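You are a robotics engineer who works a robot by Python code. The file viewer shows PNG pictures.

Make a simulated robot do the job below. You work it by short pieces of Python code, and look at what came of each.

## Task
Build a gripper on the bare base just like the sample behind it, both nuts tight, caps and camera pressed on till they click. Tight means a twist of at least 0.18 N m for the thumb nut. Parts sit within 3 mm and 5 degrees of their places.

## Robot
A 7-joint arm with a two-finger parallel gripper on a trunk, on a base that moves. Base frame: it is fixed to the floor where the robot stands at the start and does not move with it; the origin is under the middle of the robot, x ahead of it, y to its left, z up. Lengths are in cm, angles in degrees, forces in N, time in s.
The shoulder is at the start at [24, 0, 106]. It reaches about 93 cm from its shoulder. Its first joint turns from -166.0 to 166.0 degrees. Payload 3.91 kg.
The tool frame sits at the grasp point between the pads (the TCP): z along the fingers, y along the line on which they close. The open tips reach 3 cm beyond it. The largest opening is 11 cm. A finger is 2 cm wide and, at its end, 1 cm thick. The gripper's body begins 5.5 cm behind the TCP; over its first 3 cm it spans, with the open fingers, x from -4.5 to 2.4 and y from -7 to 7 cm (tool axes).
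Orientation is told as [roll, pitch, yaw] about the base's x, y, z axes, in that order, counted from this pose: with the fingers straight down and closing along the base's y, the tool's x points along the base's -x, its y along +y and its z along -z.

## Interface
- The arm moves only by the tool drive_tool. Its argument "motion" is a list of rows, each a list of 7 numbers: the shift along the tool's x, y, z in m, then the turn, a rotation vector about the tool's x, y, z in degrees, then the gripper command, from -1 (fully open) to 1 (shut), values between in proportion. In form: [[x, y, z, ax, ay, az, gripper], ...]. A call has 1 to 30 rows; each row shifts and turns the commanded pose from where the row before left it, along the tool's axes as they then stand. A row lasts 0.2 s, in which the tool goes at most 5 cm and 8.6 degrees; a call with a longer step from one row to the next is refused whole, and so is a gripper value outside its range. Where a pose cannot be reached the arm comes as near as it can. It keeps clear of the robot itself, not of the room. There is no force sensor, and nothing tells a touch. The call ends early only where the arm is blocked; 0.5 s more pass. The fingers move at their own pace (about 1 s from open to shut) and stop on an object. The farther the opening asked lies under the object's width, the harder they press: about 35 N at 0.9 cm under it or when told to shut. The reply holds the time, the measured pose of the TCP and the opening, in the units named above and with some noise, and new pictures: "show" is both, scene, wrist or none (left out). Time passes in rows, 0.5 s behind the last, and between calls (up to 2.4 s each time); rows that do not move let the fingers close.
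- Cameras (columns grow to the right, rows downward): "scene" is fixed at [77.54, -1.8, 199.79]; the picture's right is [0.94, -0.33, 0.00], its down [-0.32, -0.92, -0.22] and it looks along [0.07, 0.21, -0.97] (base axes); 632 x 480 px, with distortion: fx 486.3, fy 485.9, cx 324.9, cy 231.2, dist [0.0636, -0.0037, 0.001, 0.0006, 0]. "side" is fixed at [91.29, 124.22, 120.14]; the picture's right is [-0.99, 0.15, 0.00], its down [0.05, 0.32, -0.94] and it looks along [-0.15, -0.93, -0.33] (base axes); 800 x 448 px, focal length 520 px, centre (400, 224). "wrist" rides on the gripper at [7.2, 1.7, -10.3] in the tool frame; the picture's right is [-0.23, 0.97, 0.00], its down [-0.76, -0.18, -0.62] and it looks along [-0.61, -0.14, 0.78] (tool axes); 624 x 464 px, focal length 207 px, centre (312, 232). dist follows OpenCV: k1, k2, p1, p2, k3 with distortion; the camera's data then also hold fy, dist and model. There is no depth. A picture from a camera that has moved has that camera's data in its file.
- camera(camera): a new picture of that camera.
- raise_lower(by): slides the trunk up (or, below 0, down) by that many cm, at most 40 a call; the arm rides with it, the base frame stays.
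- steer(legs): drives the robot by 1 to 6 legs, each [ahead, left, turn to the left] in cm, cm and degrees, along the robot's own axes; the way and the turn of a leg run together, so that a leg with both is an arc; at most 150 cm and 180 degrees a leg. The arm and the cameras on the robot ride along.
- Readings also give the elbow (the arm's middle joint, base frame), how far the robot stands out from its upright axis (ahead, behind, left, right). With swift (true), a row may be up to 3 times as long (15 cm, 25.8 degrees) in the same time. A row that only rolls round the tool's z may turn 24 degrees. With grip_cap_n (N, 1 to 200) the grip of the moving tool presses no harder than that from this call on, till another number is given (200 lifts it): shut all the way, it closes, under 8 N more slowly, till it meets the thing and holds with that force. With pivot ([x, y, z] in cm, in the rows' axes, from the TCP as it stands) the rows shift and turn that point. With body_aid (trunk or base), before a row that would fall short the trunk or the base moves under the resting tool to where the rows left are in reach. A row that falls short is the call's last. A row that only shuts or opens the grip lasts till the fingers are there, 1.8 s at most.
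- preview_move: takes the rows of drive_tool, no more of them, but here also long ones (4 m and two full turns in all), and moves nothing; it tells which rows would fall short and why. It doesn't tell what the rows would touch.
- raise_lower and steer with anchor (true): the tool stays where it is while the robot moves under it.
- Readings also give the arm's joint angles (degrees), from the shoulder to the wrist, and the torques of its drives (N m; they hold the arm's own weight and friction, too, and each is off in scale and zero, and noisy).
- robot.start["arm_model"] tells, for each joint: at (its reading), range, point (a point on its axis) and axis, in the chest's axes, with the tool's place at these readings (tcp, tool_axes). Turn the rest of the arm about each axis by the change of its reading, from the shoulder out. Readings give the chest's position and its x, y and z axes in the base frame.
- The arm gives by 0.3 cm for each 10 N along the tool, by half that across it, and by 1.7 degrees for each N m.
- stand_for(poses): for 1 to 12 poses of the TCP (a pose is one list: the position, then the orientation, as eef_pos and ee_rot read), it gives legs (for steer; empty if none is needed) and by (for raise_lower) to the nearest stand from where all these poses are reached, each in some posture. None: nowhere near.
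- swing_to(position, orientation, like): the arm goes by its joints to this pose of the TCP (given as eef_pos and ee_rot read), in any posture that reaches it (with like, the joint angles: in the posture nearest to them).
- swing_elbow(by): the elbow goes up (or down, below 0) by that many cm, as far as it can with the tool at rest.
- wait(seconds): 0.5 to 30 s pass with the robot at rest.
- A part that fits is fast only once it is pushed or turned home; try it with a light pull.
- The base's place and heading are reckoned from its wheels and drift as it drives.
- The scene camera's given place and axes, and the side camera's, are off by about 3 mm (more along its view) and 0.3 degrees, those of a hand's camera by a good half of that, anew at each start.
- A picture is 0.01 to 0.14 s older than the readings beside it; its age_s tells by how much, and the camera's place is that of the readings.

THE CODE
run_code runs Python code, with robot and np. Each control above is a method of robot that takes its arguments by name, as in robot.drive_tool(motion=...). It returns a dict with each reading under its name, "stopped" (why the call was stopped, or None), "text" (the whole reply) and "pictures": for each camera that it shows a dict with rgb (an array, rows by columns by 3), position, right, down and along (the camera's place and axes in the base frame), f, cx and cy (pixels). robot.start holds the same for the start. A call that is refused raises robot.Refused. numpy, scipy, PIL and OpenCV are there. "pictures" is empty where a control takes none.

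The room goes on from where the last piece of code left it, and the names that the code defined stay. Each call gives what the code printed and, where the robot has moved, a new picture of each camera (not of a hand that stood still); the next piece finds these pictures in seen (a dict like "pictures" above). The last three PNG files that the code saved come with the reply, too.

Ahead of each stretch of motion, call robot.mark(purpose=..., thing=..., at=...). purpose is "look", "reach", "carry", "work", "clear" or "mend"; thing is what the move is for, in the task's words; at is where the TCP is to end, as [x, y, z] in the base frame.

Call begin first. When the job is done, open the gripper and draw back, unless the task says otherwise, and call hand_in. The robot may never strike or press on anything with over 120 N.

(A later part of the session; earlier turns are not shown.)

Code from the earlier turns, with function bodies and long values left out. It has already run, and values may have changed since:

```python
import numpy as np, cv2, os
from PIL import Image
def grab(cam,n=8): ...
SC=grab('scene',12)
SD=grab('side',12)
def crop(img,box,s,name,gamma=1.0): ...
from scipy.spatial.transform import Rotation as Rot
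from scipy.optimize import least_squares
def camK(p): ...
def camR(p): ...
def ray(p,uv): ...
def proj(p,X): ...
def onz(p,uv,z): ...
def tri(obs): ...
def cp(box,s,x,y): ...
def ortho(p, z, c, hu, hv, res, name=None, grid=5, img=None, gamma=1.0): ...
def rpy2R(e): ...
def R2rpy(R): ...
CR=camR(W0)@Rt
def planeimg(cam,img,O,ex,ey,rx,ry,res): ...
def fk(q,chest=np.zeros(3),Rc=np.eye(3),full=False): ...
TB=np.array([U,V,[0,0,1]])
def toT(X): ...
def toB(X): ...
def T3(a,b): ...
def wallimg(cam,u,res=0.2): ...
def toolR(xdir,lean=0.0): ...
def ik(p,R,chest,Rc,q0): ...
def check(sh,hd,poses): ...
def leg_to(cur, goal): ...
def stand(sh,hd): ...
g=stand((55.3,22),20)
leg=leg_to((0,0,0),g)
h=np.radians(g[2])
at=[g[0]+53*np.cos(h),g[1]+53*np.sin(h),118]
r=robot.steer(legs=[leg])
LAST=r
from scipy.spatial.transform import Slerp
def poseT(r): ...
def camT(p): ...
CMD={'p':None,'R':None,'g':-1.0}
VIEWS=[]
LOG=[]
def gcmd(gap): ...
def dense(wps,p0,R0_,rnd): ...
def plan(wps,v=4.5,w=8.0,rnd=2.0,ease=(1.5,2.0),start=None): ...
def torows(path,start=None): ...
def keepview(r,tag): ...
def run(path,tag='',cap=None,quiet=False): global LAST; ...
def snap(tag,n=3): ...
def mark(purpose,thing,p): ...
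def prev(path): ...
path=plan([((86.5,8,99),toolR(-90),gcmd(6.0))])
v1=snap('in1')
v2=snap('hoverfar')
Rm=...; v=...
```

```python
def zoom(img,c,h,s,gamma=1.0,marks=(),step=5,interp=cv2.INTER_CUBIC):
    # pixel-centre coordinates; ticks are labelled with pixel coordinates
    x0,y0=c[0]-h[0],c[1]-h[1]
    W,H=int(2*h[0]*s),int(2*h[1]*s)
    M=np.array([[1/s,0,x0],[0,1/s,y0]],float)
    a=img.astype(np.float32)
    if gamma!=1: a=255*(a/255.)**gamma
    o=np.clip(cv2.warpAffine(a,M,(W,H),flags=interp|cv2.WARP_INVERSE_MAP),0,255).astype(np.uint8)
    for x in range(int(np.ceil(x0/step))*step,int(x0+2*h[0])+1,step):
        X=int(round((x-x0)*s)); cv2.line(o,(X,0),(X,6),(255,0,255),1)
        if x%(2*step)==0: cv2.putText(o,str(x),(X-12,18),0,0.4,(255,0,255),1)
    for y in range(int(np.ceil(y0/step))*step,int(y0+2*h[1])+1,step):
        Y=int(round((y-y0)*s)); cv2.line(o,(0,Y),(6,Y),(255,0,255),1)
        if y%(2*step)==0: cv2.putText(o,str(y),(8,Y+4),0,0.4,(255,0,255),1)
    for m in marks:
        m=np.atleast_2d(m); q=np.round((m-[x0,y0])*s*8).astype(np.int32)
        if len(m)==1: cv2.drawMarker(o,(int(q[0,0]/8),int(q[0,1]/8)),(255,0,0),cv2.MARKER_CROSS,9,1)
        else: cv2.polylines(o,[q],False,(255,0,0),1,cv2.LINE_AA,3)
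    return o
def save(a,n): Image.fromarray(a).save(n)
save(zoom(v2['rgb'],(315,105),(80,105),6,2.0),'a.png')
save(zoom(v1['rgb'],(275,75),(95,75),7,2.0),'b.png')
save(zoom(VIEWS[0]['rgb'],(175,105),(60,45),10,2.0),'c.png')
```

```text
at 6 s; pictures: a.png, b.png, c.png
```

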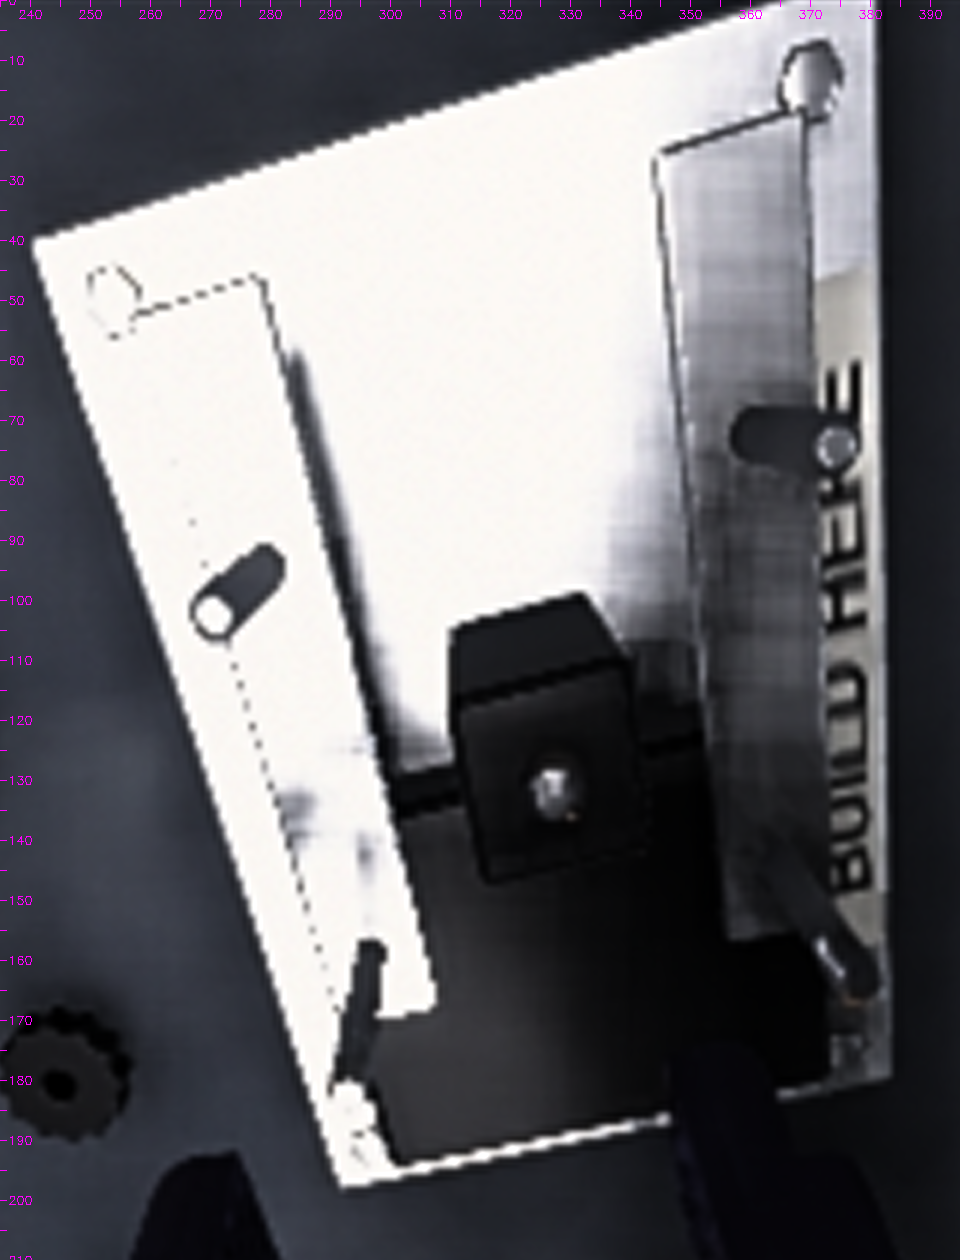

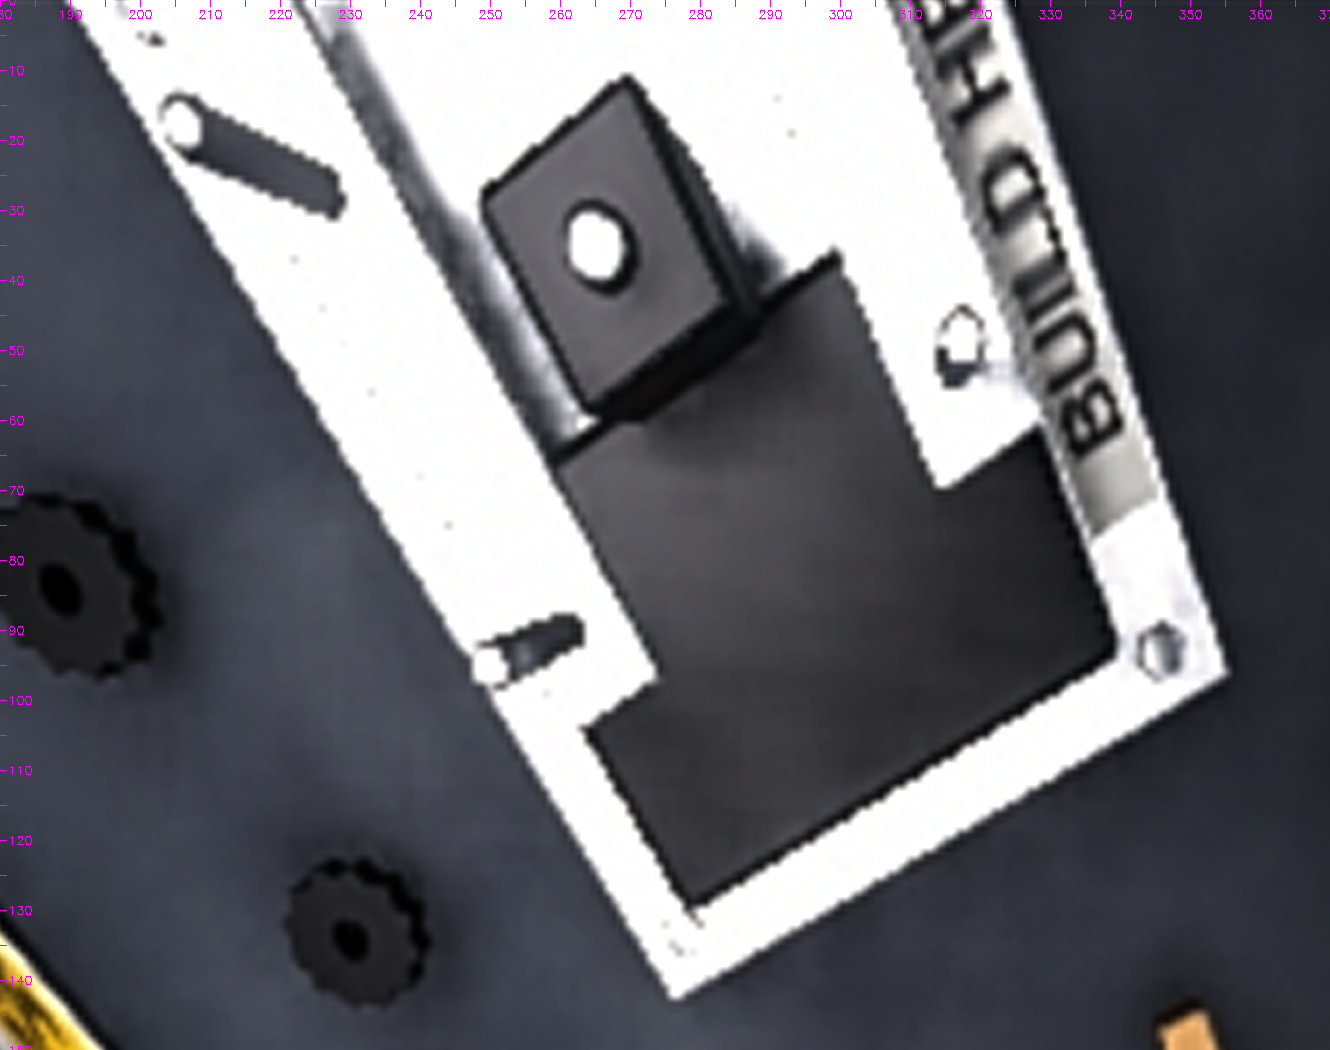

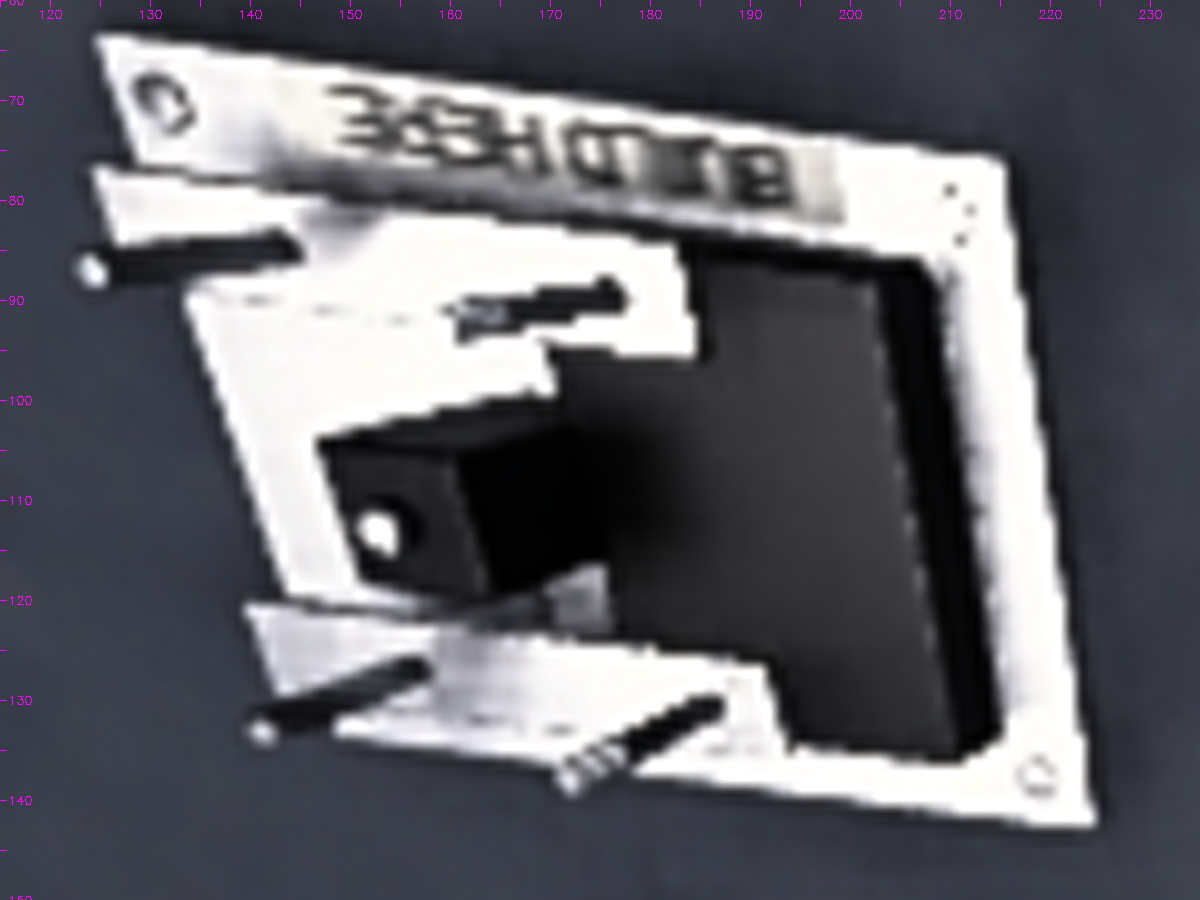

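```python
SCT=camT(SC); SDT=camT(SD)
def gray(img): return img.astype(np.float32)@np.array([0.3,0.59,0.11],np.float32)
def blob(img,uv,r,sign=-1,it=4):
    g=gray(img) if img.ndim==3 else img; c=np.array(uv,float)
    for k in range(it):
        s=6; n=int(r*1.45*s); xs=np.arange(-n,n+1)/s; xx,yy=np.meshgrid(xs,xs)
        p=cv2.remap(g,(c[0]+xx).astype(np.float32),(c[1]+yy).astype(np.float32),cv2.INTER_LINEAR)*sign
        rr=np.hypot(xx,yy); bg=np.median(p[(rr>r*1.0)&(rr<r*1.4)]); pk=p[rr<r].max()
        w=np.clip((p-bg)/(pk-bg+1e-6)-0.3,0,0.4)*(rr<r*1.1)
        if w.sum()<=0: return None
        c=c+np.array([(w*xx).sum(),(w*yy).sum()])/w.sum()
    return c
OBS=[]
def add(vi,name,uv,sig=0.4): OBS.append((vi,name,np.array(uv,float),sig))
def addz(vi,o,s,d,sig=0.4):
    for k,(x,y,*e) in d.items(): add(vi,k,(o[0]+x/s,o[1]+y/s),e[0] if e else sig)
addz(2,(235,0),6,dict(FMt=(213,616,.25),FMb=(264,568),NMt=(836,445,.25),NMb=(752,436),FRb=(371,955,.6),peg=(553,793),cFF=(32,240),cFR=(341,1189),cNR=(892,1076),kF=(436,1008),kN=(730,940),pFR=(486,884,.6),pNR=(648,848,.8),pFF=(455,705,.8),pNF=(628,660,.8)))
addz(1,(180,0),7,dict(FMt=(181,125,.25),FMb=(327,195),FRt=(489,665,.25),FRb=(568,632),NRt=(962,338,.3),NRb=(954,366),peg=(595,245,.3),cFR=(675,1001),cNR=(1230,674),kF=(658,679),kN=(941,491),pFR=(588,413,.6),pNR=(728,300,.8),pFF=(482,197,.8),pNF=(625,75,.8)))
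addz(0,(115,60),10,dict(FMt=(262,732,.3),FRt=(570,780,.3),NMt=(92,269,.3),peg=(378,532),cNF=(96,34),cNR=(1005,157),cFR=(1098,827),kF=(765,664),kN=(697,357),pFR=(487,598,.8),pNR=(455,455,.8),pNF=(318,440,.8)))
addz('sd',(325-.5,185-.5),11,dict(FMt=(312,205,.7),FRt=(412,265,.7),NMt=(655,168,.7),NRt=(765,215,.7),peg=(535,260,.7),cFR=(388,855,.6),cNR=(1020,750,.6),cFF=(133,553,.6)))
addz('sc',(240-.5,110-.5),5,dict(cFR=(303,454),cNR=(104,577),cFF=(474,708),cNF=(274,838),peg=(289,622)))
def cam_of(vi): return SCT if vi=='sc' else SDT if vi=='sd' else VIEWS[vi]
# dark holes: first guess from the scene picture
HOLES=dict(nutA=((324.2,202.6),81.6),nutB=((340.5,222),81.6),P6r=((296,104),80.6),P6m=((306.3,121.5),80.6),P6t=((316.8,143.6),80.6),
 P2r=((396.7,114.5),80.6),P2m=((379.7,125.6),80.6),P2t=((357.3,137.3),80.6),P1r=((360.4,103),80.6),P1m=((349,86.7),80.6),P1t=((337.3,66.3),80.6),
 G4r=((188,120.3),81.8),G4m=((207.3,110.6),81.8),G1r=((357.6,46.3),80.8),G1m=((364.3,64),80.8),B1a=((275.8,121.4),80.4),B1b=((285.9,143.4),80.4),
 P3m=((441.3,177.3),80.6),P3t=((456.6,198.8),80.6),P4r=((502.7,232.4),80.6),P4m=((484.3,244.3),80.6),P4t=((460.8,256.8),80.6),
 P5r=((529.1,277.6),80.6),P5m=((513.7,293.3),80.6),P5t=((492.6,310.5),80.6),G2r=((474.6,336.8),80.8),G2m=((455,321.5),80.8),G3r=((418,402.5),80.8),G3m=((402.2,382),80.8),B2a=((393.6,286.4),80.4),B2b=((395.7,314.6),80.4))
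LM={}
for k,(uv,z) in HOLES.items():
    c=blob(SC['rgb'],uv,2.2); add('sc',k,c,0.3); LM[k]=onz(SCT,c,z)[0]
def autoadd(vi,names,rad=0.45,sig=0.3,search=4):
    v=cam_of(vi); out={}
    for k in names:
        q=proj(v,LM[k])[0]; d=np.linalg.norm(LM[k]-v['position']); r=max(1.8,rad*v['f']/d*1.3)
        g=cv2.GaussianBlur(gray(v['rgb']),(0,0),r*0.4)-cv2.GaussianBlur(gray(v['rgb']),(0,0),r*1.0)
        x,y=int(round(q[0])),int(round(q[1]))
        if not(search+3<x<g.shape[1]-search-3 and search+3<y<g.shape[0]-search-3): continue
        w=g[y-search:y+search+1,x-search:x+search+1]; j,i=np.unravel_index(w.argmin(),w.shape)
        c=blob(v['rgb'],(x-search+i,y-search+j),r)
        if c is not None: add(vi,k,c,sig); out[k]=c-q
    return out
def addblobs(vi,d,r=2.2,sig=0.3):
    for k,uv in d.items():
        rr=uv[2] if len(uv)>2 else r
        c=blob(cam_of(vi)['rgb'],uv[:2],rr); add(vi,k,c,sig); 
        if np.linalg.norm(c-uv[:2])>1: print('moved',vi,k,c-uv[:2])
addblobs(0,dict(nutA=(209.2,162),nutB=(180.7,161.5),G4r=(395.2,94.4),G4m=(383.5,126.3),B1a=(318,179.3),B1b=(291.3,172.5),P6r=(319.3,204.6),P6m=(298.7,201.5),P6t=(273,195.5),P2t=(257.8,224),P2m=(257.5,241.5),P2r=(258.7,254.2),P1r=(283.7,242.2),P1m=(301.7,244),P1t=(321.5,247.6)),r=1.7)
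addblobs(1,dict(nutA=(230,134.3,3.8),nutB=(188.5,84.2,4.8),B1b=(298.3,229.2),B1a=(310,253.8),P2t=(200,230),P2m=(173,240.7),P2r=(154.7,250.5)))
addblobs(2,dict(nutA=(245,180.7,3.6),nutB=(213,124,4.6),P2t=(176.6,255.8),P2m=(140.3,260.3),P2r=(113.2,265.5)))
addblobs('sd',dict(G4r=(524.3,330.6),G4m=(488.7,337.3),G1r=(137.7,400.2),G1m=(153,371.2),P6r=(322.5,338.2),P6t=(311.5,298.5),P1t=(208.3,376.6),P1m=(210.8,347.5),P1r=(208.6,327.6)),r=2.6,sig=0.6)
MOUNT=np.zeros(6); CP0=np.array([7.2,1.65,-10.27]); CR0=CR.copy()
FIX0={'sc':(SCT['position'].copy(),camR(SCT)),'sd':(SDT['position'].copy(),camR(SDT))}
def mountcam(m=None):
    m=MOUNT if m is None else m
    return CP0+m[:3],CR0@Rot.from_rotvec(np.radians(m[3:])).as_matrix().T
def setcam(v,p,R,m=None):
    cp_,cr=mountcam(m); M=cr@R.T
    v['position']=p+R@cp_; v['right'],v['down'],v['along']=M
def BA(verbose=True,cons=None):
    global MOUNT
    names=sorted({o[1] for o in OBS}); vids=sorted({o[0] for o in OBS},key=str)
    for n in names:
        if n not in LM:
            ob=[(cam_of(o[0]),o[2]) for o in OBS if o[1]==n]
            LM[n]=tri(ob)[0] if len(ob)>1 else onz(*ob[0],81)[0]
    ni={n:i for i,n in enumerate(names)}; vi={v:i for i,v in enumerate(vids)}
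    grp={v:[o for o in OBS if o[0]==v] for v in vids}
    arr={v:(np.array([ni[o[1]] for o in g]),np.array([o[2] for o in g]),np.array([o[3] for o in g])[:,None]) for v,g in grp.items()}
    L0=np.array([LM[n] for n in names]); nv=len(vids)
    def f(x):
        m=x[:6]; dv=x[6:6+6*nv].reshape(-1,6); L=x[6+6*nv:].reshape(-1,3); res=[m[:3]/0.15,m[3:]/0.2]
        for v in vids:
            d=dv[vi[v]]; c=cam_of(v); dR=Rot.from_rotvec(np.radians(d[3:])).as_matrix()
            if v in FIX0:
                c['position']=FIX0[v][0]+d[:3]; c['right'],c['down'],c['along']=FIX0[v][1]@dR.T; res+=[d[:3]/0.6,d[3:]/0.5]
            else:
                c['pose']=(c['cmd'][0]+d[:3],dR@c['cmd'][1]); setcam(c,*c['pose'],m); res+=[d[:3]/c.get('sp',0.04),d[3:]/c.get('sr',0.1)]
            i,uv,sg=arr[v]; res.append(((proj(c,L[i])-uv)/sg).ravel())
        res.append(((L-L0)/5).ravel())
        if cons: res.append(cons({n:L[ni[n]] for n in names}))
        return np.concatenate(res)
    x0=np.r_[MOUNT,np.concatenate([cam_of(v).get('d',np.zeros(6)) for v in vids]),L0.ravel()]
    s=least_squares(f,x0,loss='soft_l1',f_scale=2.0,max_nfev=30); f(s.x)
    MOUNT=s.x[:6]; C=np.linalg.inv(s.jac.T@s.jac); sd=np.sqrt(np.diag(C))
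    for v in vids: cam_of(v)['d']=s.x[6+6*vi[v]:12+6*vi[v]]
    for n in names: LM[n]=s.x[6+6*nv:].reshape(-1,3)[ni[n]]
    print('mount',MOUNT,'sd',sd[:6])
    for v in vids:
        i,uv,sg=arr[v]; e=proj(cam_of(v),[LM[names[j]] for j in i])-uv
        print(v,'d',cam_of(v)['d'],'rms %.2f'%np.sqrt((e**2).mean()),[(names[j],np.round(ee,1).tolist()) for j,ee,s_ in zip(i,e,sg) if np.abs(ee).max()>2.5*s_[0]])
    if verbose:
        for n in names: print('%-5s'%n,LM[n],sd[6+6*nv:].reshape(-1,3)[ni[n]])
def cons(L):
    r=[]
    for a in ('FM','FR','NM','NR'):
        if a+'t' in L and a+'b' in L: r+=list((L[a+'t'][:2]-L[a+'b'][:2])/0.02)
    for grp_ in (['FMb','FRb','NMb','NRb','kF','kN'],['cFF','cFR','cNF','cNR'],[k for k in L if k[0]=='P' and len(k)==3],['FRt','NRt'],['FMt','NMt'],['G1r','G1m','G2r','G2m','G3r','G3m'],['G4r','G4m'],['B1a','B1b','B2a','B2b'],['nutA','nutB']):
        z=np.array([L[k][2] for k in grp_ if k in L]); r+=list((z-z.mean())/0.02)
    return np.array(r)
BA(cons=cons)
```

```text
moved 0 nutA [-0.96  0.9 ]
moved 0 nutB [-1.21  0.52]
moved 0 P1t [ 1.06 -0.29]
mount [-0.03  0.36 -0.08  0.03  0.14  0.26] sd [0.11 0.14 0.15 0.11 0.11 0.19]
0 d [-0.04 -0.05  0.   -0.22  0.07 -0.34] rms 0.19 []
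1 d [ 0.02 -0.    0.01 -0.04  0.06  0.04] rms 0.17 []
2 d [-0.11  0.08 -0.01  0.18  0.05  0.06] rms 0.18 []
sc d [ 0.73 -0.   -0.94  0.08 -0.11 -0.36] rms 0.10 []
sd d [-0.38 -0.28 -0.14  0.35 -0.15 -0.12] rms 0.19 []
B1a   [96.48 34.18 80.26] [0.13 0.11 0.21]
B1b   [95.4  27.51 80.26] [0.12 0.1  0.21]
B2a   [ 97.07 -18.41  80.26] [0.2  0.18 0.21]
B2b   [ 93.6  -24.21  80.26] [0.22 0.19 0.21]
FMb   [87.51  1.06 83.74] [0.14 0.11 0.19]
FMt   [87.5   1.06 88.64] [0.14 0.11 0.18]
FRb   [87.56  6.63 83.74] [0.13 0.1  0.19]
FRt   [87.56  6.63 89.14] [0.13 0.1  0.19]
G1m   [125.18  34.92  80.67] [0.16 0.15 0.21]
G1r   [126.67  40.28  80.67] [0.17 0.16 0.21]
G2m   [104.3  -33.21  80.67] [0.25 0.22 0.21]
G2r   [105.98 -38.5   80.67] [0.27 0.24 0.21]
G3m   [ 85.82 -37.42  80.67] [0.25 0.24 0.21]
G3r   [ 86.24 -42.97  80.67] [0.27 0.26 0.21]
G4m   [82.97 45.97 81.67] [0.14 0.13 0.22]
G4r   [77.44 46.42 81.67] [0.14 0.14 0.22]
NMb   [80.68  1.13 83.74] [0.15 0.12 0.19]
NMt   [80.69  1.12 88.63] [0.15 0.12 0.18]
NRb   [80.76  6.7  83.74] [0.14 0.11 0.19]
NRt   [80.76  6.7  89.15] [0.14 0.11 0.19]
P1m   [118.07  31.74  80.44] [0.15 0.12 0.2 ]
P1r   [117.96  26.21  80.44] [0.14 0.12 0.2 ]
P1t   [118.84  38.47  80.44] [0.15 0.13 0.2 ]
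P2m   [118.5   18.12  80.44] [0.15 0.12 0.2 ]
P2r   [124.02  18.16  80.44] [0.16 0.13 0.2 ]
P2t   [111.79  18.59  80.44] [0.13 0.11 0.2 ]
P3m   [123.36  -2.36  80.44] [0.2  0.17 0.2 ]
P3t   [123.14  -9.13  80.44] [0.21 0.18 0.2 ]
P4m   [121.7  -22.18  80.44] [0.24 0.21 0.2 ]
P4r   [127.26 -22.27  80.44] [0.26 0.21 0.2 ]
P4t   [115.01 -21.49  80.44] [0.23 0.2  0.2 ]
P5m   [120.08 -35.5   80.44] [0.28 0.24 0.2 ]
P5r   [125.53 -34.6   80.44] [0.29 0.25 0.2 ]
P5t   [113.38 -36.    80.44] [0.27 0.24 0.2 ]
P6m   [103.12  29.78  80.44] [0.13 0.1  0.2 ]
P6r   [103.48  35.31  80.44] [0.13 0.11 0.2 ]
P6t   [102.01  23.06  80.44] [0.13 0.1  0.2 ]
cFF   [89.97 -3.28 80.52] [0.15 0.13 0.2 ]
cFR   [90.1  12.55 80.52] [0.13 0.1  0.19]
cNF   [78.15 -3.22 80.52] [0.18 0.15 0.2 ]
cNR   [78.21 12.63 80.52] [0.14 0.12 0.19]
kF    [86.7   7.82 83.74] [0.13 0.1  0.19]
kN    [81.6   7.85 83.73] [0.14 0.11 0.19]
nutA  [94.72  8.52 81.43] [0.13 0.1  0.2 ]
nutB  [95.24  2.02 81.43] [0.14 0.11 0.2 ]
pFF   [85.15  2.78 87.15] [0.15 0.11 0.27]
pFR   [85.23  4.99 87.23] [0.14 0.11 0.22]
pNF   [83.    2.78 87.2 ] [0.15 0.12 0.24]
pNR   [83.03  4.99 87.24] [0.14 0.11 0.24]
peg   [84.14  3.89 87.97] [0.14 0.11 0.19]
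at 6 s; pictures: none, as the robot has not moved
```

```python
def toolcam(m=None):
    cp_,cr=mountcam(m); return dict(position=cp_,right=cr[0],down=cr[1],along=cr[2],f=207.1,cx=312.,cy=232.)
def fingerlines(gap,m=None):
    c=toolcam(m); L=[]
    for s in (-1,1):
        y=s*gap/2; L.append(proj(c,[(1,y,-2),(1,y,3),(-1,y,3),(-1,y,-2)])); L.append(proj(c,[(1,y,3),(1,y+s*1.0,3),(1,y+s*1.0,0.4)]))
    return L
m0=np.zeros(6)
a=zoom(VIEWS[0]['rgb'],(232,218),(25,25),12,0.6,marks=fingerlines(11.02,m0)); b=zoom(VIEWS[0]['rgb'],(405,185),(25,25),12,0.6,marks=fingerlines(11.02,m0))
c=zoom(v1['rgb'],(270,210),(25,25),12,0.5,marks=fingerlines(4.97,m0)); d=zoom(v1['rgb'],(355,190),(25,25),12,0.5,marks=fingerlines(4.97,m0))
save(np.vstack([np.hstack([a,b]),np.hstack([c,d])]),'a.png')
a=zoom(VIEWS[0]['rgb'],(232,218),(25,25),12,0.6); b=zoom(VIEWS[0]['rgb'],(405,185),(25,25),12,0.6)
c=zoom(v1['rgb'],(270,210),(25,25),12,0.5); d=zoom(v1['rgb'],(355,190),(25,25),12,0.5)
save(np.vstack([np.hstack([a,b]),np.hstack([c,d])]),'b.png')
```

```text
at 6 s; pictures: a.png, b.png
```

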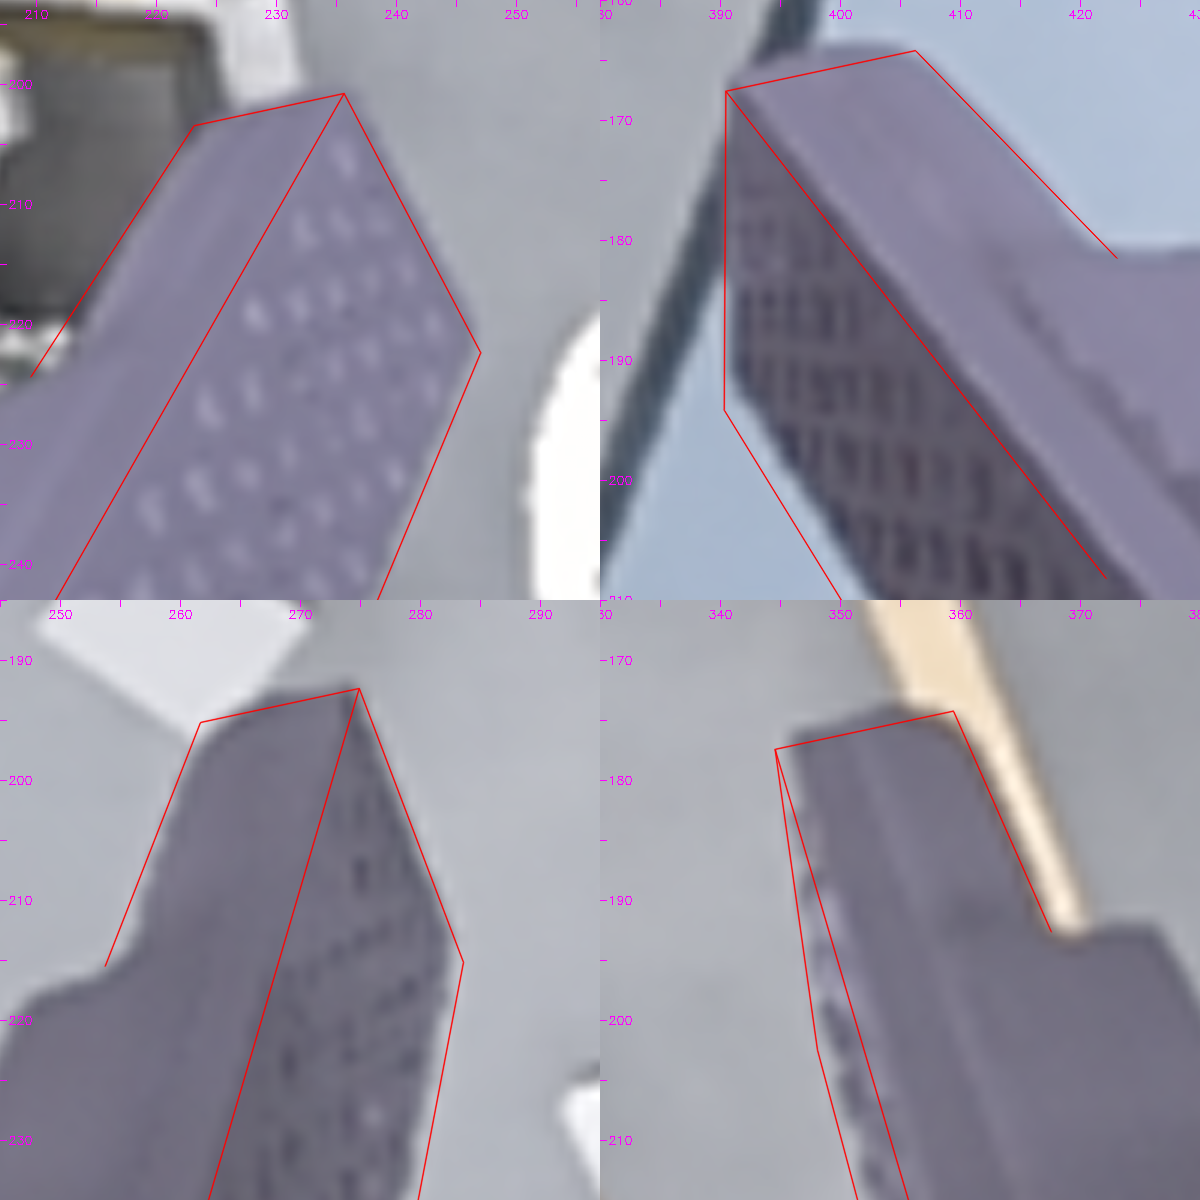

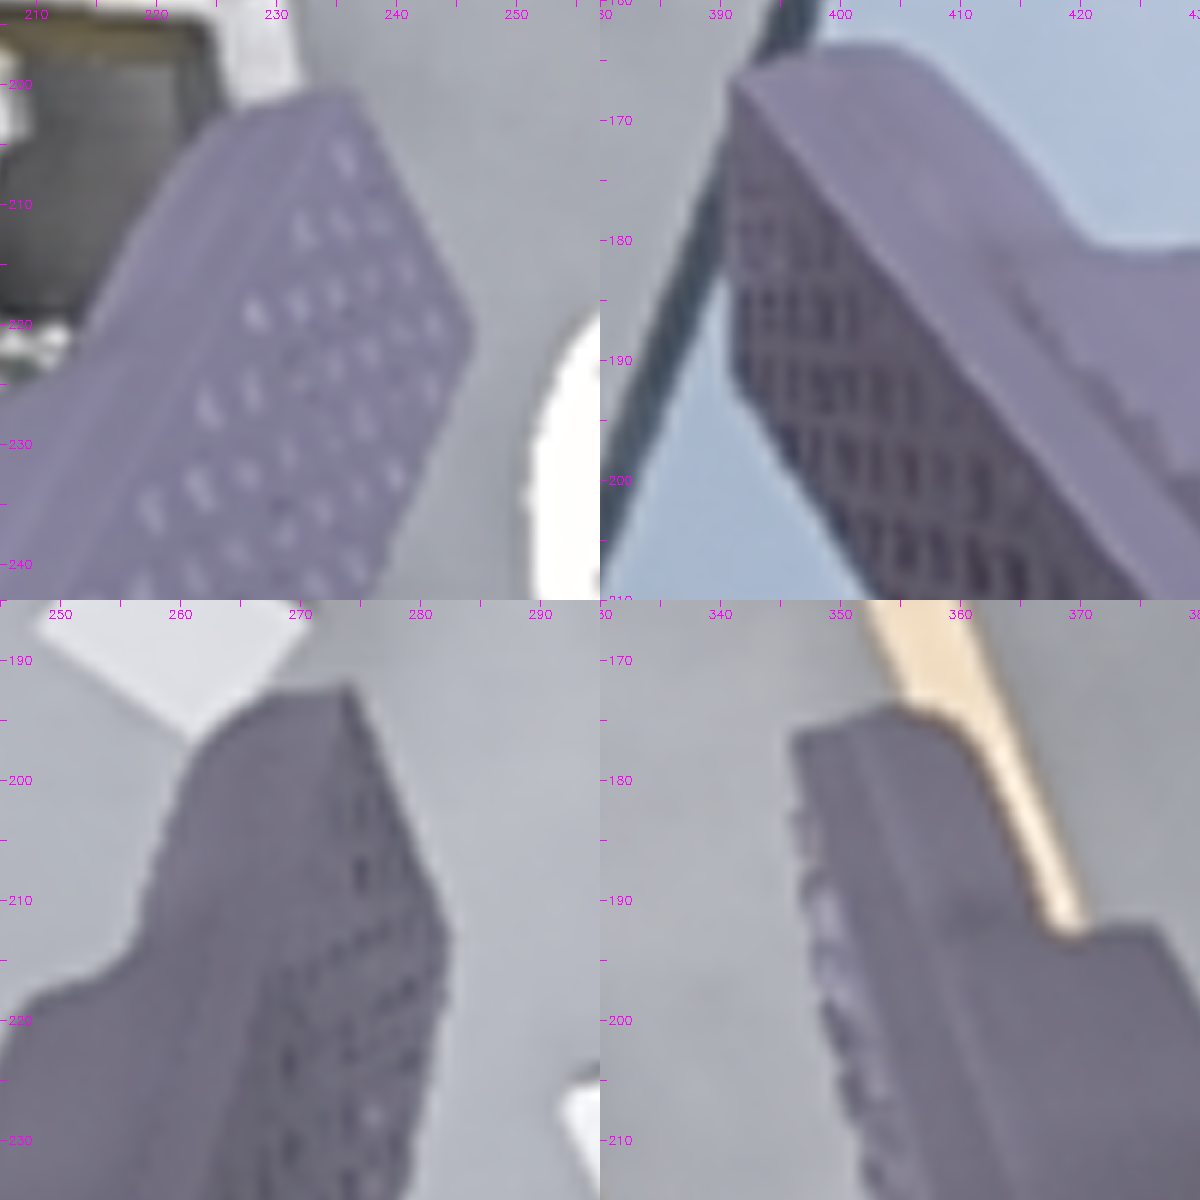

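```python
FOBS=[(11.02,-1,1,(235.7,200.2)),(11.02,-1,-1,(246.8,220.2)),(11.02,1,1,(391,166.7)),(11.02,1,-1,(390.9,191.3)),(4.97,-1,1,(274.2,191.8)),(4.97,-1,-1,(282.6,213)),(4.97,1,1,(345.8,176.1))]
def fres(m,fp):
    c=toolcam(m); X=[(sx*fp[0],sy*(g/2+fp[1]),fp[2]) for g,sy,sx,uv in FOBS]
    return np.r_[((proj(c,X)-np.array([o[3] for o in FOBS]))/0.5).ravel(),(fp[0]-1)/0.1,fp[1]/0.05,(fp[2]-3)/0.04]
s=least_squares(lambda x:np.r_[fres(x[:6],x[6:]),x[:3]/0.17,x[3:6]/0.2],np.r_[np.zeros(6),1,0,3]); 
print(s.x,np.sqrt(np.diag(np.linalg.inv(s.jac.T@s.jac))),s.fun)
MP=s.x[:6].copy(); Cm=np.linalg.inv(s.jac.T@s.jac)[:6,:6]; MW=np.linalg.cholesky(np.linalg.inv(Cm)).T
import inspect
def BA(verbose=True,cons=None,show=None):
    global MOUNT
    names=sorted({o[1] for o in OBS}); vids=sorted({o[0] for o in OBS},key=str)
    for n in names:
        if n not in LM:
            ob=[(cam_of(o[0]),o[2]) for o in OBS if o[1]==n]
            LM[n]=tri(ob)[0] if len(ob)>1 else onz(*ob[0],81)[0]
    ni={n:i for i,n in enumerate(names)}; vi={v:i for i,v in enumerate(vids)}
    grp={v:[o for o in OBS if o[0]==v] for v in vids}
    arr={v:(np.array([ni[o[1]] for o in g]),np.array([o[2] for o in g]),np.array([o[3] for o in g])[:,None]) for v,g in grp.items()}
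    L0=np.array([LM[n] for n in names]); nv=len(vids); o0=18
    def f(x):
        m=x[:6]; G=x[6:18].reshape(2,6); dv=x[o0:o0+6*nv].reshape(-1,6); L=x[o0+6*nv:].reshape(-1,3); res=[MW@(m-MP),(G/np.array([1,1,.1,.1,.1,1])).ravel()]
        for v in vids:
            d=dv[vi[v]]; c=cam_of(v); dR=Rot.from_rotvec(np.radians(d[3:])).as_matrix()
            if v in FIX0:
                c['position']=FIX0[v][0]+d[:3]; c['right'],c['down'],c['along']=FIX0[v][1]@dR.T; res+=[d[:3]/0.6,d[3:]/0.5]
            else:
                p,R=c['cmd'][0]+d[:3],dR@c['cmd'][1]
                if c.get('grp') is not None:
                    g=G[c['grp']]; gR=Rot.from_rotvec(np.radians(g[3:])).as_matrix(); p=gR@(p-GC)+GC+g[:3]; R=gR@R
                c['pose']=(p,R); setcam(c,p,R,m); res+=[d[:3]/c.get('sp',0.06),d[3:]/c.get('sr',0.2)]
            i,uv,sg=arr[v]; res.append(((proj(c,L[i])-uv)/sg).ravel())
        res.append(((L-L0)/5).ravel())
        if cons: res.append(cons({n:L[ni[n]] for n in names}))
        return np.concatenate(res)
    x0=np.r_[MOUNT,GRP.ravel(),np.concatenate([cam_of(v).get('d',np.zeros(6)) for v in vids]),L0.ravel()]
    s=least_squares(f,x0,loss='soft_l1',f_scale=2.0,max_nfev=15); f(s.x)
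    MOUNT=s.x[:6]; GRP[:]=s.x[6:18].reshape(2,6); C=np.linalg.inv(s.jac.T@s.jac); sd=np.sqrt(np.diag(C))
    for v in vids: cam_of(v)['d']=s.x[o0+6*vi[v]:o0+6+6*vi[v]]
    for n in names: LM[n]=s.x[o0+6*nv:].reshape(-1,3)[ni[n]]
    print('mount',MOUNT,'sd',sd[:6],'grp',GRP.ravel())
    for v in vids:
        i,uv,sg=arr[v]; e=proj(cam_of(v),[LM[names[j]] for j in i])-uv
        print(v,'d',cam_of(v)['d'],'rms %.2f'%np.sqrt((e**2).mean()),[(names[j],np.round(ee,1).tolist()) for j,ee,s_ in zip(i,e,sg) if np.abs(ee).max()>2.5*s_[0]])
    for n in (names if verbose else show or []): print('%-5s'%n,LM[n],sd[o0+6*nv:].reshape(-1,3)[ni[n]])
GRP=np.zeros((2,6)); GC=np.array([84.,4,85])
VIEWS[0]['sp']=0.15; VIEWS[0]['sr']=0.3
BA(False,cons,['FMt','FRt','NMt','NRt','FRb','peg','P6r','P6m','P6t','G4r','G1r','B1a','cFR','nutA'])
```

```text
[-0.05 -0.01 -0.12  0.   -0.05  0.06  0.94  0.06  3.01] [0.06 0.05 0.09 0.18 0.19 0.14 0.02 0.03 0.04] [-0.03 -0.24 -0.93  0.17  0.2  -0.36  0.1   0.27  0.87 -0.26  0.39  0.03 -0.64  0.54 -0.64  1.2   0.16 -0.3  -0.07 -0.69  0.   -0.25  0.3 ]
mount [-0.05 -0.01 -0.14  0.   -0.    0.06] sd [0.05 0.04 0.09 0.13 0.13 0.12] grp [-0.  0. -0. -0. -0. -0. -0.  0. -0. -0. -0. -0.]
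0 d [-0.07 -0.01  0.05  0.01 -0.02 -0.18] rms 0.17 []
1 d [ 0.05 -0.    0.02 -0.14  0.04  0.06] rms 0.16 []
2 d [-0.05 -0.   -0.02  0.08 -0.    0.02] rms 0.18 []
sc d [ 0.81  0.41 -0.36 -0.21 -0.32 -0.14] rms 0.09 []
sd d [ 0.07  0.17 -0.13  0.28 -0.03 -0.02] rms 0.18 []
FMt   [87.93  1.05 88.7 ] [0.06 0.07 0.13]
FRt   [87.96  6.61 89.23] [0.06 0.06 0.14]
NMt   [81.11  1.09 88.7 ] [0.06 0.07 0.13]
NRt   [81.17  6.67 89.23] [0.06 0.07 0.14]
FRb   [87.97  6.62 83.82] [0.06 0.07 0.14]
peg   [84.56  3.86 88.04] [0.06 0.06 0.14]
P6r   [103.88  35.43  80.41] [0.12 0.13 0.15]
P6m   [103.54  29.87  80.41] [0.12 0.12 0.15]
P6t   [102.45  23.13  80.41] [0.1  0.11 0.15]
G4r   [77.65 46.42 81.59] [0.12 0.16 0.18]
G1r   [127.17  40.55  80.63] [0.18 0.19 0.17]
B1a   [96.81 34.23 80.32] [0.11 0.13 0.17]
cFR   [90.51 12.56 80.55] [0.07 0.08 0.15]
nutA  [95.15  8.54 81.45] [0.08 0.07 0.15]
at 6 s; pictures: none, as the robot has not moved
```

```python
def azim(a,b): d=np.array(b)-np.array(a); return np.degrees(np.arctan2(d[1],d[0]))
az=azim(LM['P6r'],LM['P6m']); print(az)
mark('reach','finger plate',(103.9,35.4,83.05))
run(plan([((93,18,94),toolR(-91),gcmd(4.5)),((103.9,35.4,87),toolR(az),None)],rnd=4),'P6hover'); v=snap('P6hover')
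def nominal(v,grp=None):
    p,R=v['cmd']
    if grp is not None:
        v['grp']=grp; g=GRP[grp]; gR=Rot.from_rotvec(np.radians(g[3:])).as_matrix(); p=gR@(p-GC)+GC+g[:3]; R=gR@R
    v['pose']=(p,R); setcam(v,p,R); return v
nominal(v)
print(autoadd(3,['P6r','P6m','P6t','B1a','B1b','P1r','P1m','P1t','P2r','P2m','P2t'],rad=0.3))
save(zoom(v['rgb'],(250,130),(220,130),3,1.0,marks=[proj(v,LM[k]) for k in LM if k[0] in 'PBG'],step=10),'a.png')
```

```text
-93.52153949484038
P6hover rows 10 t 8.8 pos [104.    35.33  87.05] err [ 0.1  -0.07  0.05] [0.01 0.1  0.32] gap 4.46 
   q [-46.6, 96.2, 92.8, 102.3, 84.4, 86.0, 57.7] tq [-0.21, 17.26, -8.84, -1.57, 0.09, -0.06, -0.04] elbow [ 72.94  53.41 109.81] chestz 106.04
view 3 P6hover
{'P6r': array([-1.22,  1.15]), 'P6m': array([-0.54,  1.32]), 'B1a': array([-0.73,  1.54]), 'B1b': array([ 1.21, -1.49]), 'P1r': array([0.82, 2.87]), 'P1m': array([-0.67,  1.5 ]), 'P1t': array([-0.47,  1.04])}
at 9 s; pictures: scene, wrist, side, a.png
```

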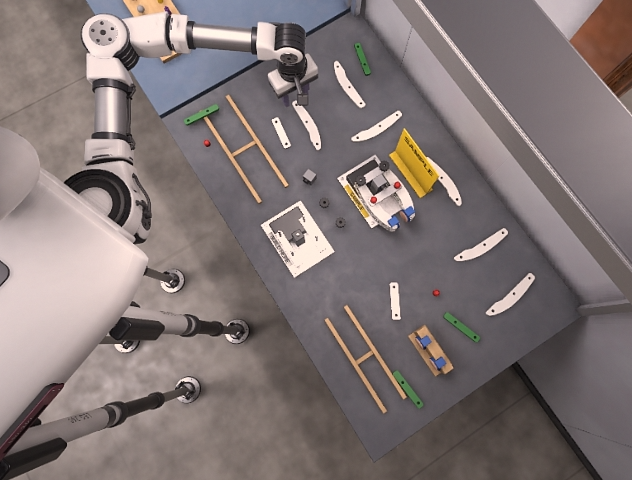

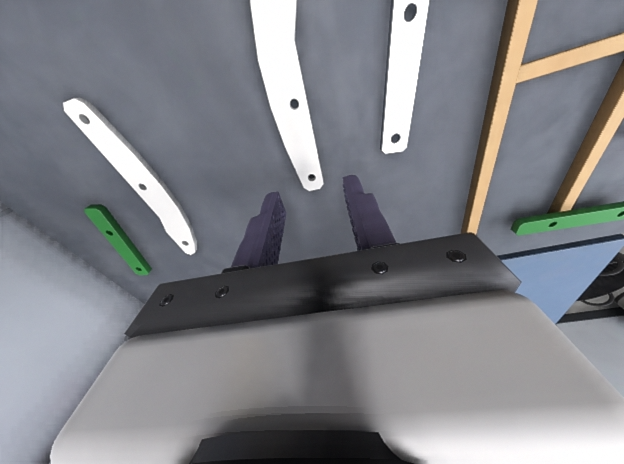

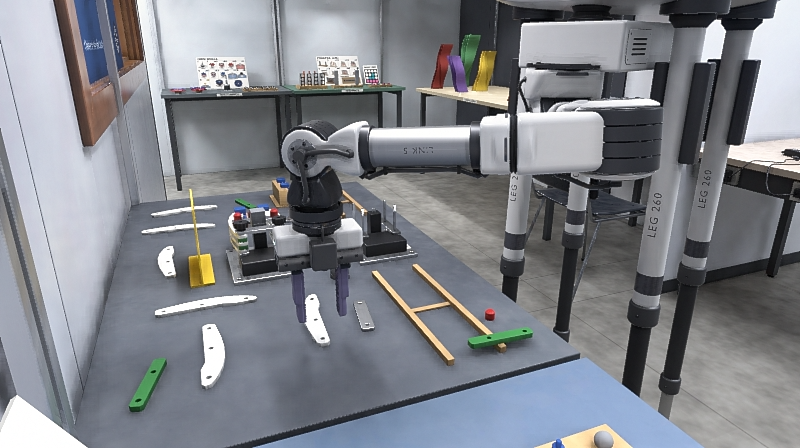

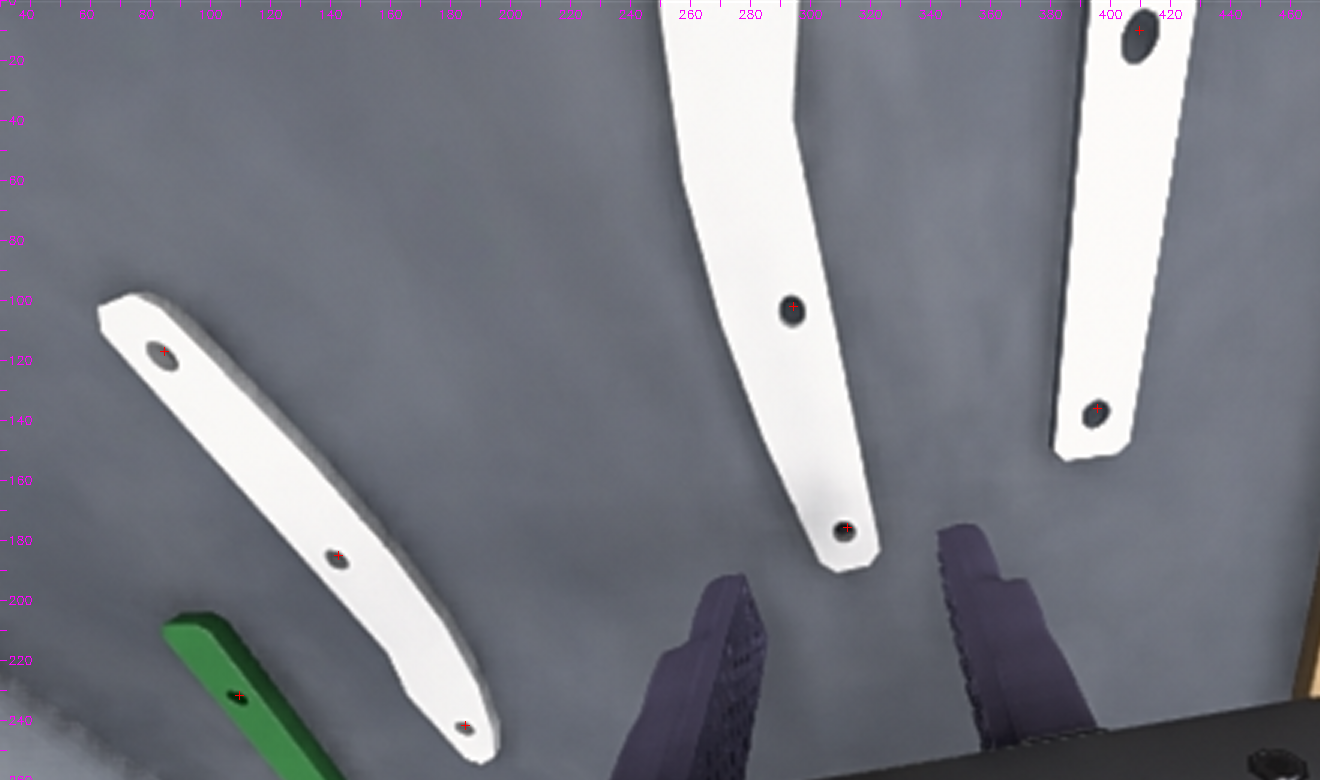

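```python
from scipy.ndimage import map_coordinates
def samp(g,q): return map_coordinates(g,[q[:,1],q[:,0]],order=3,mode='nearest',prefilter=True)
def fitcircle(v,X,r0=0.33,sign=-1,ex=(1,0,0),ey=(0,1,0),g=None,rng=(0.35,1.75),it=3,keep=None):
    """circle in the plane through X; sign=-1: dark inside"""
    g=gray(v['rgb']) if g is None else g; X=np.array(X,float); ex=np.array(ex,float); ey=np.array(ey,float)
    an=np.radians(np.arange(0,360,10)); 
    if keep is not None: an=an[keep(np.degrees(an))]
    for k in range(it):
        rs=np.linspace(rng[0]*r0,rng[1]*r0,40); D=np.cos(an)[:,None]*ex+np.sin(an)[:,None]*ey
        P=X+rs[None,:,None]*D[:,None,:]; val=samp(g,proj(v,P.reshape(-1,3))).reshape(len(an),-1)*(-sign)
        gr=np.clip(np.diff(val,axis=1),0,None); rm=(rs[1:]+rs[:-1])/2
        w=np.clip(gr-0.5*gr.max(1,keepdims=True),0,None); ok=w.sum(1)>0; re=(w*rm).sum(1)[ok]/w.sum(1)[ok]
        pts=np.c_[re*np.cos(an[ok]),re*np.sin(an[ok])]
        s=least_squares(lambda x:np.linalg.norm(pts-x[:2],axis=1)-x[2],[0,0,r0],loss='cauchy',f_scale=0.02)
        X=X+s.x[0]*ex+s.x[1]*ey
    return X,s.x[2],float(np.sqrt(np.mean(s.fun**2)))
def addholes(vi,names,r0=0.33,sig=0.2):
    v=cam_of(vi)
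    for k in names:
        q=proj(v,LM[k])[0]
        if not(6<q[0]<618 and 6<q[1]<458): continue
        X,r,e=fitcircle(v,LM[k],r0,it=4)
        OBS[:]=[o for o in OBS if not(o[0]==vi and o[1]==k)]
        ok=e<0.06 and 0.7*r0<r<1.35*r0
        if ok: add(vi,k,proj(v,X)[0],sig)
        print(vi,k,X-LM[k],'r %.3f e %.3f'%(r,e),ok)
OBS[:]=[o for o in OBS if o[0]!=3]
addholes(3,['P6r','P6m','B1a','B1b','P1r','P1m','P1t','G1m','G1r','G4m'])
addholes(1,['nutA','nutB']); addholes(2,['nutA','nutB'])
BA(False,cons,['FMt','FRt','NMt','NRt','FRb','peg','P6r','P6m','P6t','G4r','G1r','B1a','B1b','cFR','nutA'])
def rect(v,O,ex,ey,rx,ry,res,gamma=1.0,img=None):
    img=v['rgb'] if img is None else img
    if gamma!=1: img=(255*(img/255.)**gamma).astype(np.uint8)
    return planeimg(v,img,O,ex,ey,rx,ry,res)
def frame(r,m):
    ex=np.array(m)-np.array(r); ex[2]=0; ex/=np.linalg.norm(ex); return ex,np.cross([0,0,1],ex)
ex,ey=frame(LM['P6r'],LM['P6m']); a=rect(v,LM['P6r'],ex,-ey,(-2,15.5),(-2.5,3),0.0125)
ex,ey=frame(LM['P1r'],LM['P1m']); b=rect(v,LM['P1r'],ex,-ey,(-2,15.5),(-2.5,3),0.0125)
save(np.vstack([a,b]),'a.png')
```

```text
3 P6r [0.13 0.09 0.  ] r 0.319 e 0.008 True
3 P6m [0.07 0.07 0.  ] r 0.309 e 0.006 True
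3 B1a [0.07 0.11 0.  ] r 0.341 e 0.009 True
3 B1b [0.01 0.08 0.  ] r 0.358 e 0.010 True
3 P1r [0.16 0.07 0.  ] r 0.322 e 0.009 True
3 P1m [0.17 0.11 0.  ] r 0.306 e 0.010 True
3 P1t [0.16 0.12 0.  ] r 0.325 e 0.011 True
3 G1m [0.15 0.06 0.  ] r 0.308 e 0.018 True
3 G1r [0.17 0.07 0.  ] r 0.303 e 0.023 True
3 G4m [0.09 0.04 0.  ] r 0.298 e 0.012 True
1 nutA [-0.01 -0.01  0.  ] r 0.323 e 0.016 True
1 nutB [-0.  0.  0.] r 0.330 e 0.010 True
2 nutA [-0. -0.  0.] r 0.303 e 0.008 True
2 nutB [ 0. -0.  0.] r 0.326 e 0.008 True
mount [-0.04 -0.01 -0.13 -0.   -0.06  0.05] sd [0.05 0.04 0.09 0.12 0.12 0.11] grp [-0. -0.  0.  0.  0.  0.  0.  0. -0. -0. -0. -0.]
0 d [-0.1   0.01  0.09  0.04 -0.04 -0.17] rms 0.17 []
1 d [ 0.05  0.01  0.03 -0.13  0.    0.05] rms 0.17 []
2 d [-0.03  0.01 -0.02  0.08 -0.05  0.01] rms 0.18 []
3 d [-0.02 -0.02 -0.03  0.03  0.06  0.03] rms 0.02 []
sc d [ 0.68  0.42 -0.21 -0.22 -0.38 -0.15] rms 0.09 []
sd d [ 0.22  0.31 -0.04  0.31 -0.01 -0.05] rms 0.18 []
FMt   [87.96  1.06 88.68] [0.06 0.06 0.12]
FRt   [87.99  6.63 89.21] [0.06 0.06 0.13]
NMt   [81.13  1.1  88.67] [0.06 0.07 0.12]
NRt   [81.19  6.68 89.21] [0.06 0.06 0.13]
FRb   [88.    6.64 83.79] [0.06 0.06 0.13]
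peg   [84.58  3.88 88.02] [0.06 0.06 0.13]
P6r   [103.99  35.5   80.4 ] [0.06 0.08 0.12]
P6m   [103.59  29.92  80.4 ] [0.06 0.07 0.12]
P6t   [102.51  23.17  80.4 ] [0.08 0.08 0.12]
G4r   [77.66 46.5  81.57] [0.08 0.11 0.12]
G1r   [127.29  40.61  80.6 ] [0.12 0.11 0.13]
B1a   [96.87 34.31 80.34] [0.06 0.07 0.12]
B1b   [95.76 27.61 80.34] [0.05 0.07 0.12]
cFR   [90.55 12.6  80.52] [0.06 0.07 0.13]
nutA  [95.19  8.57 81.42] [0.06 0.06 0.13]
at 9 s; pictures: a.png
```

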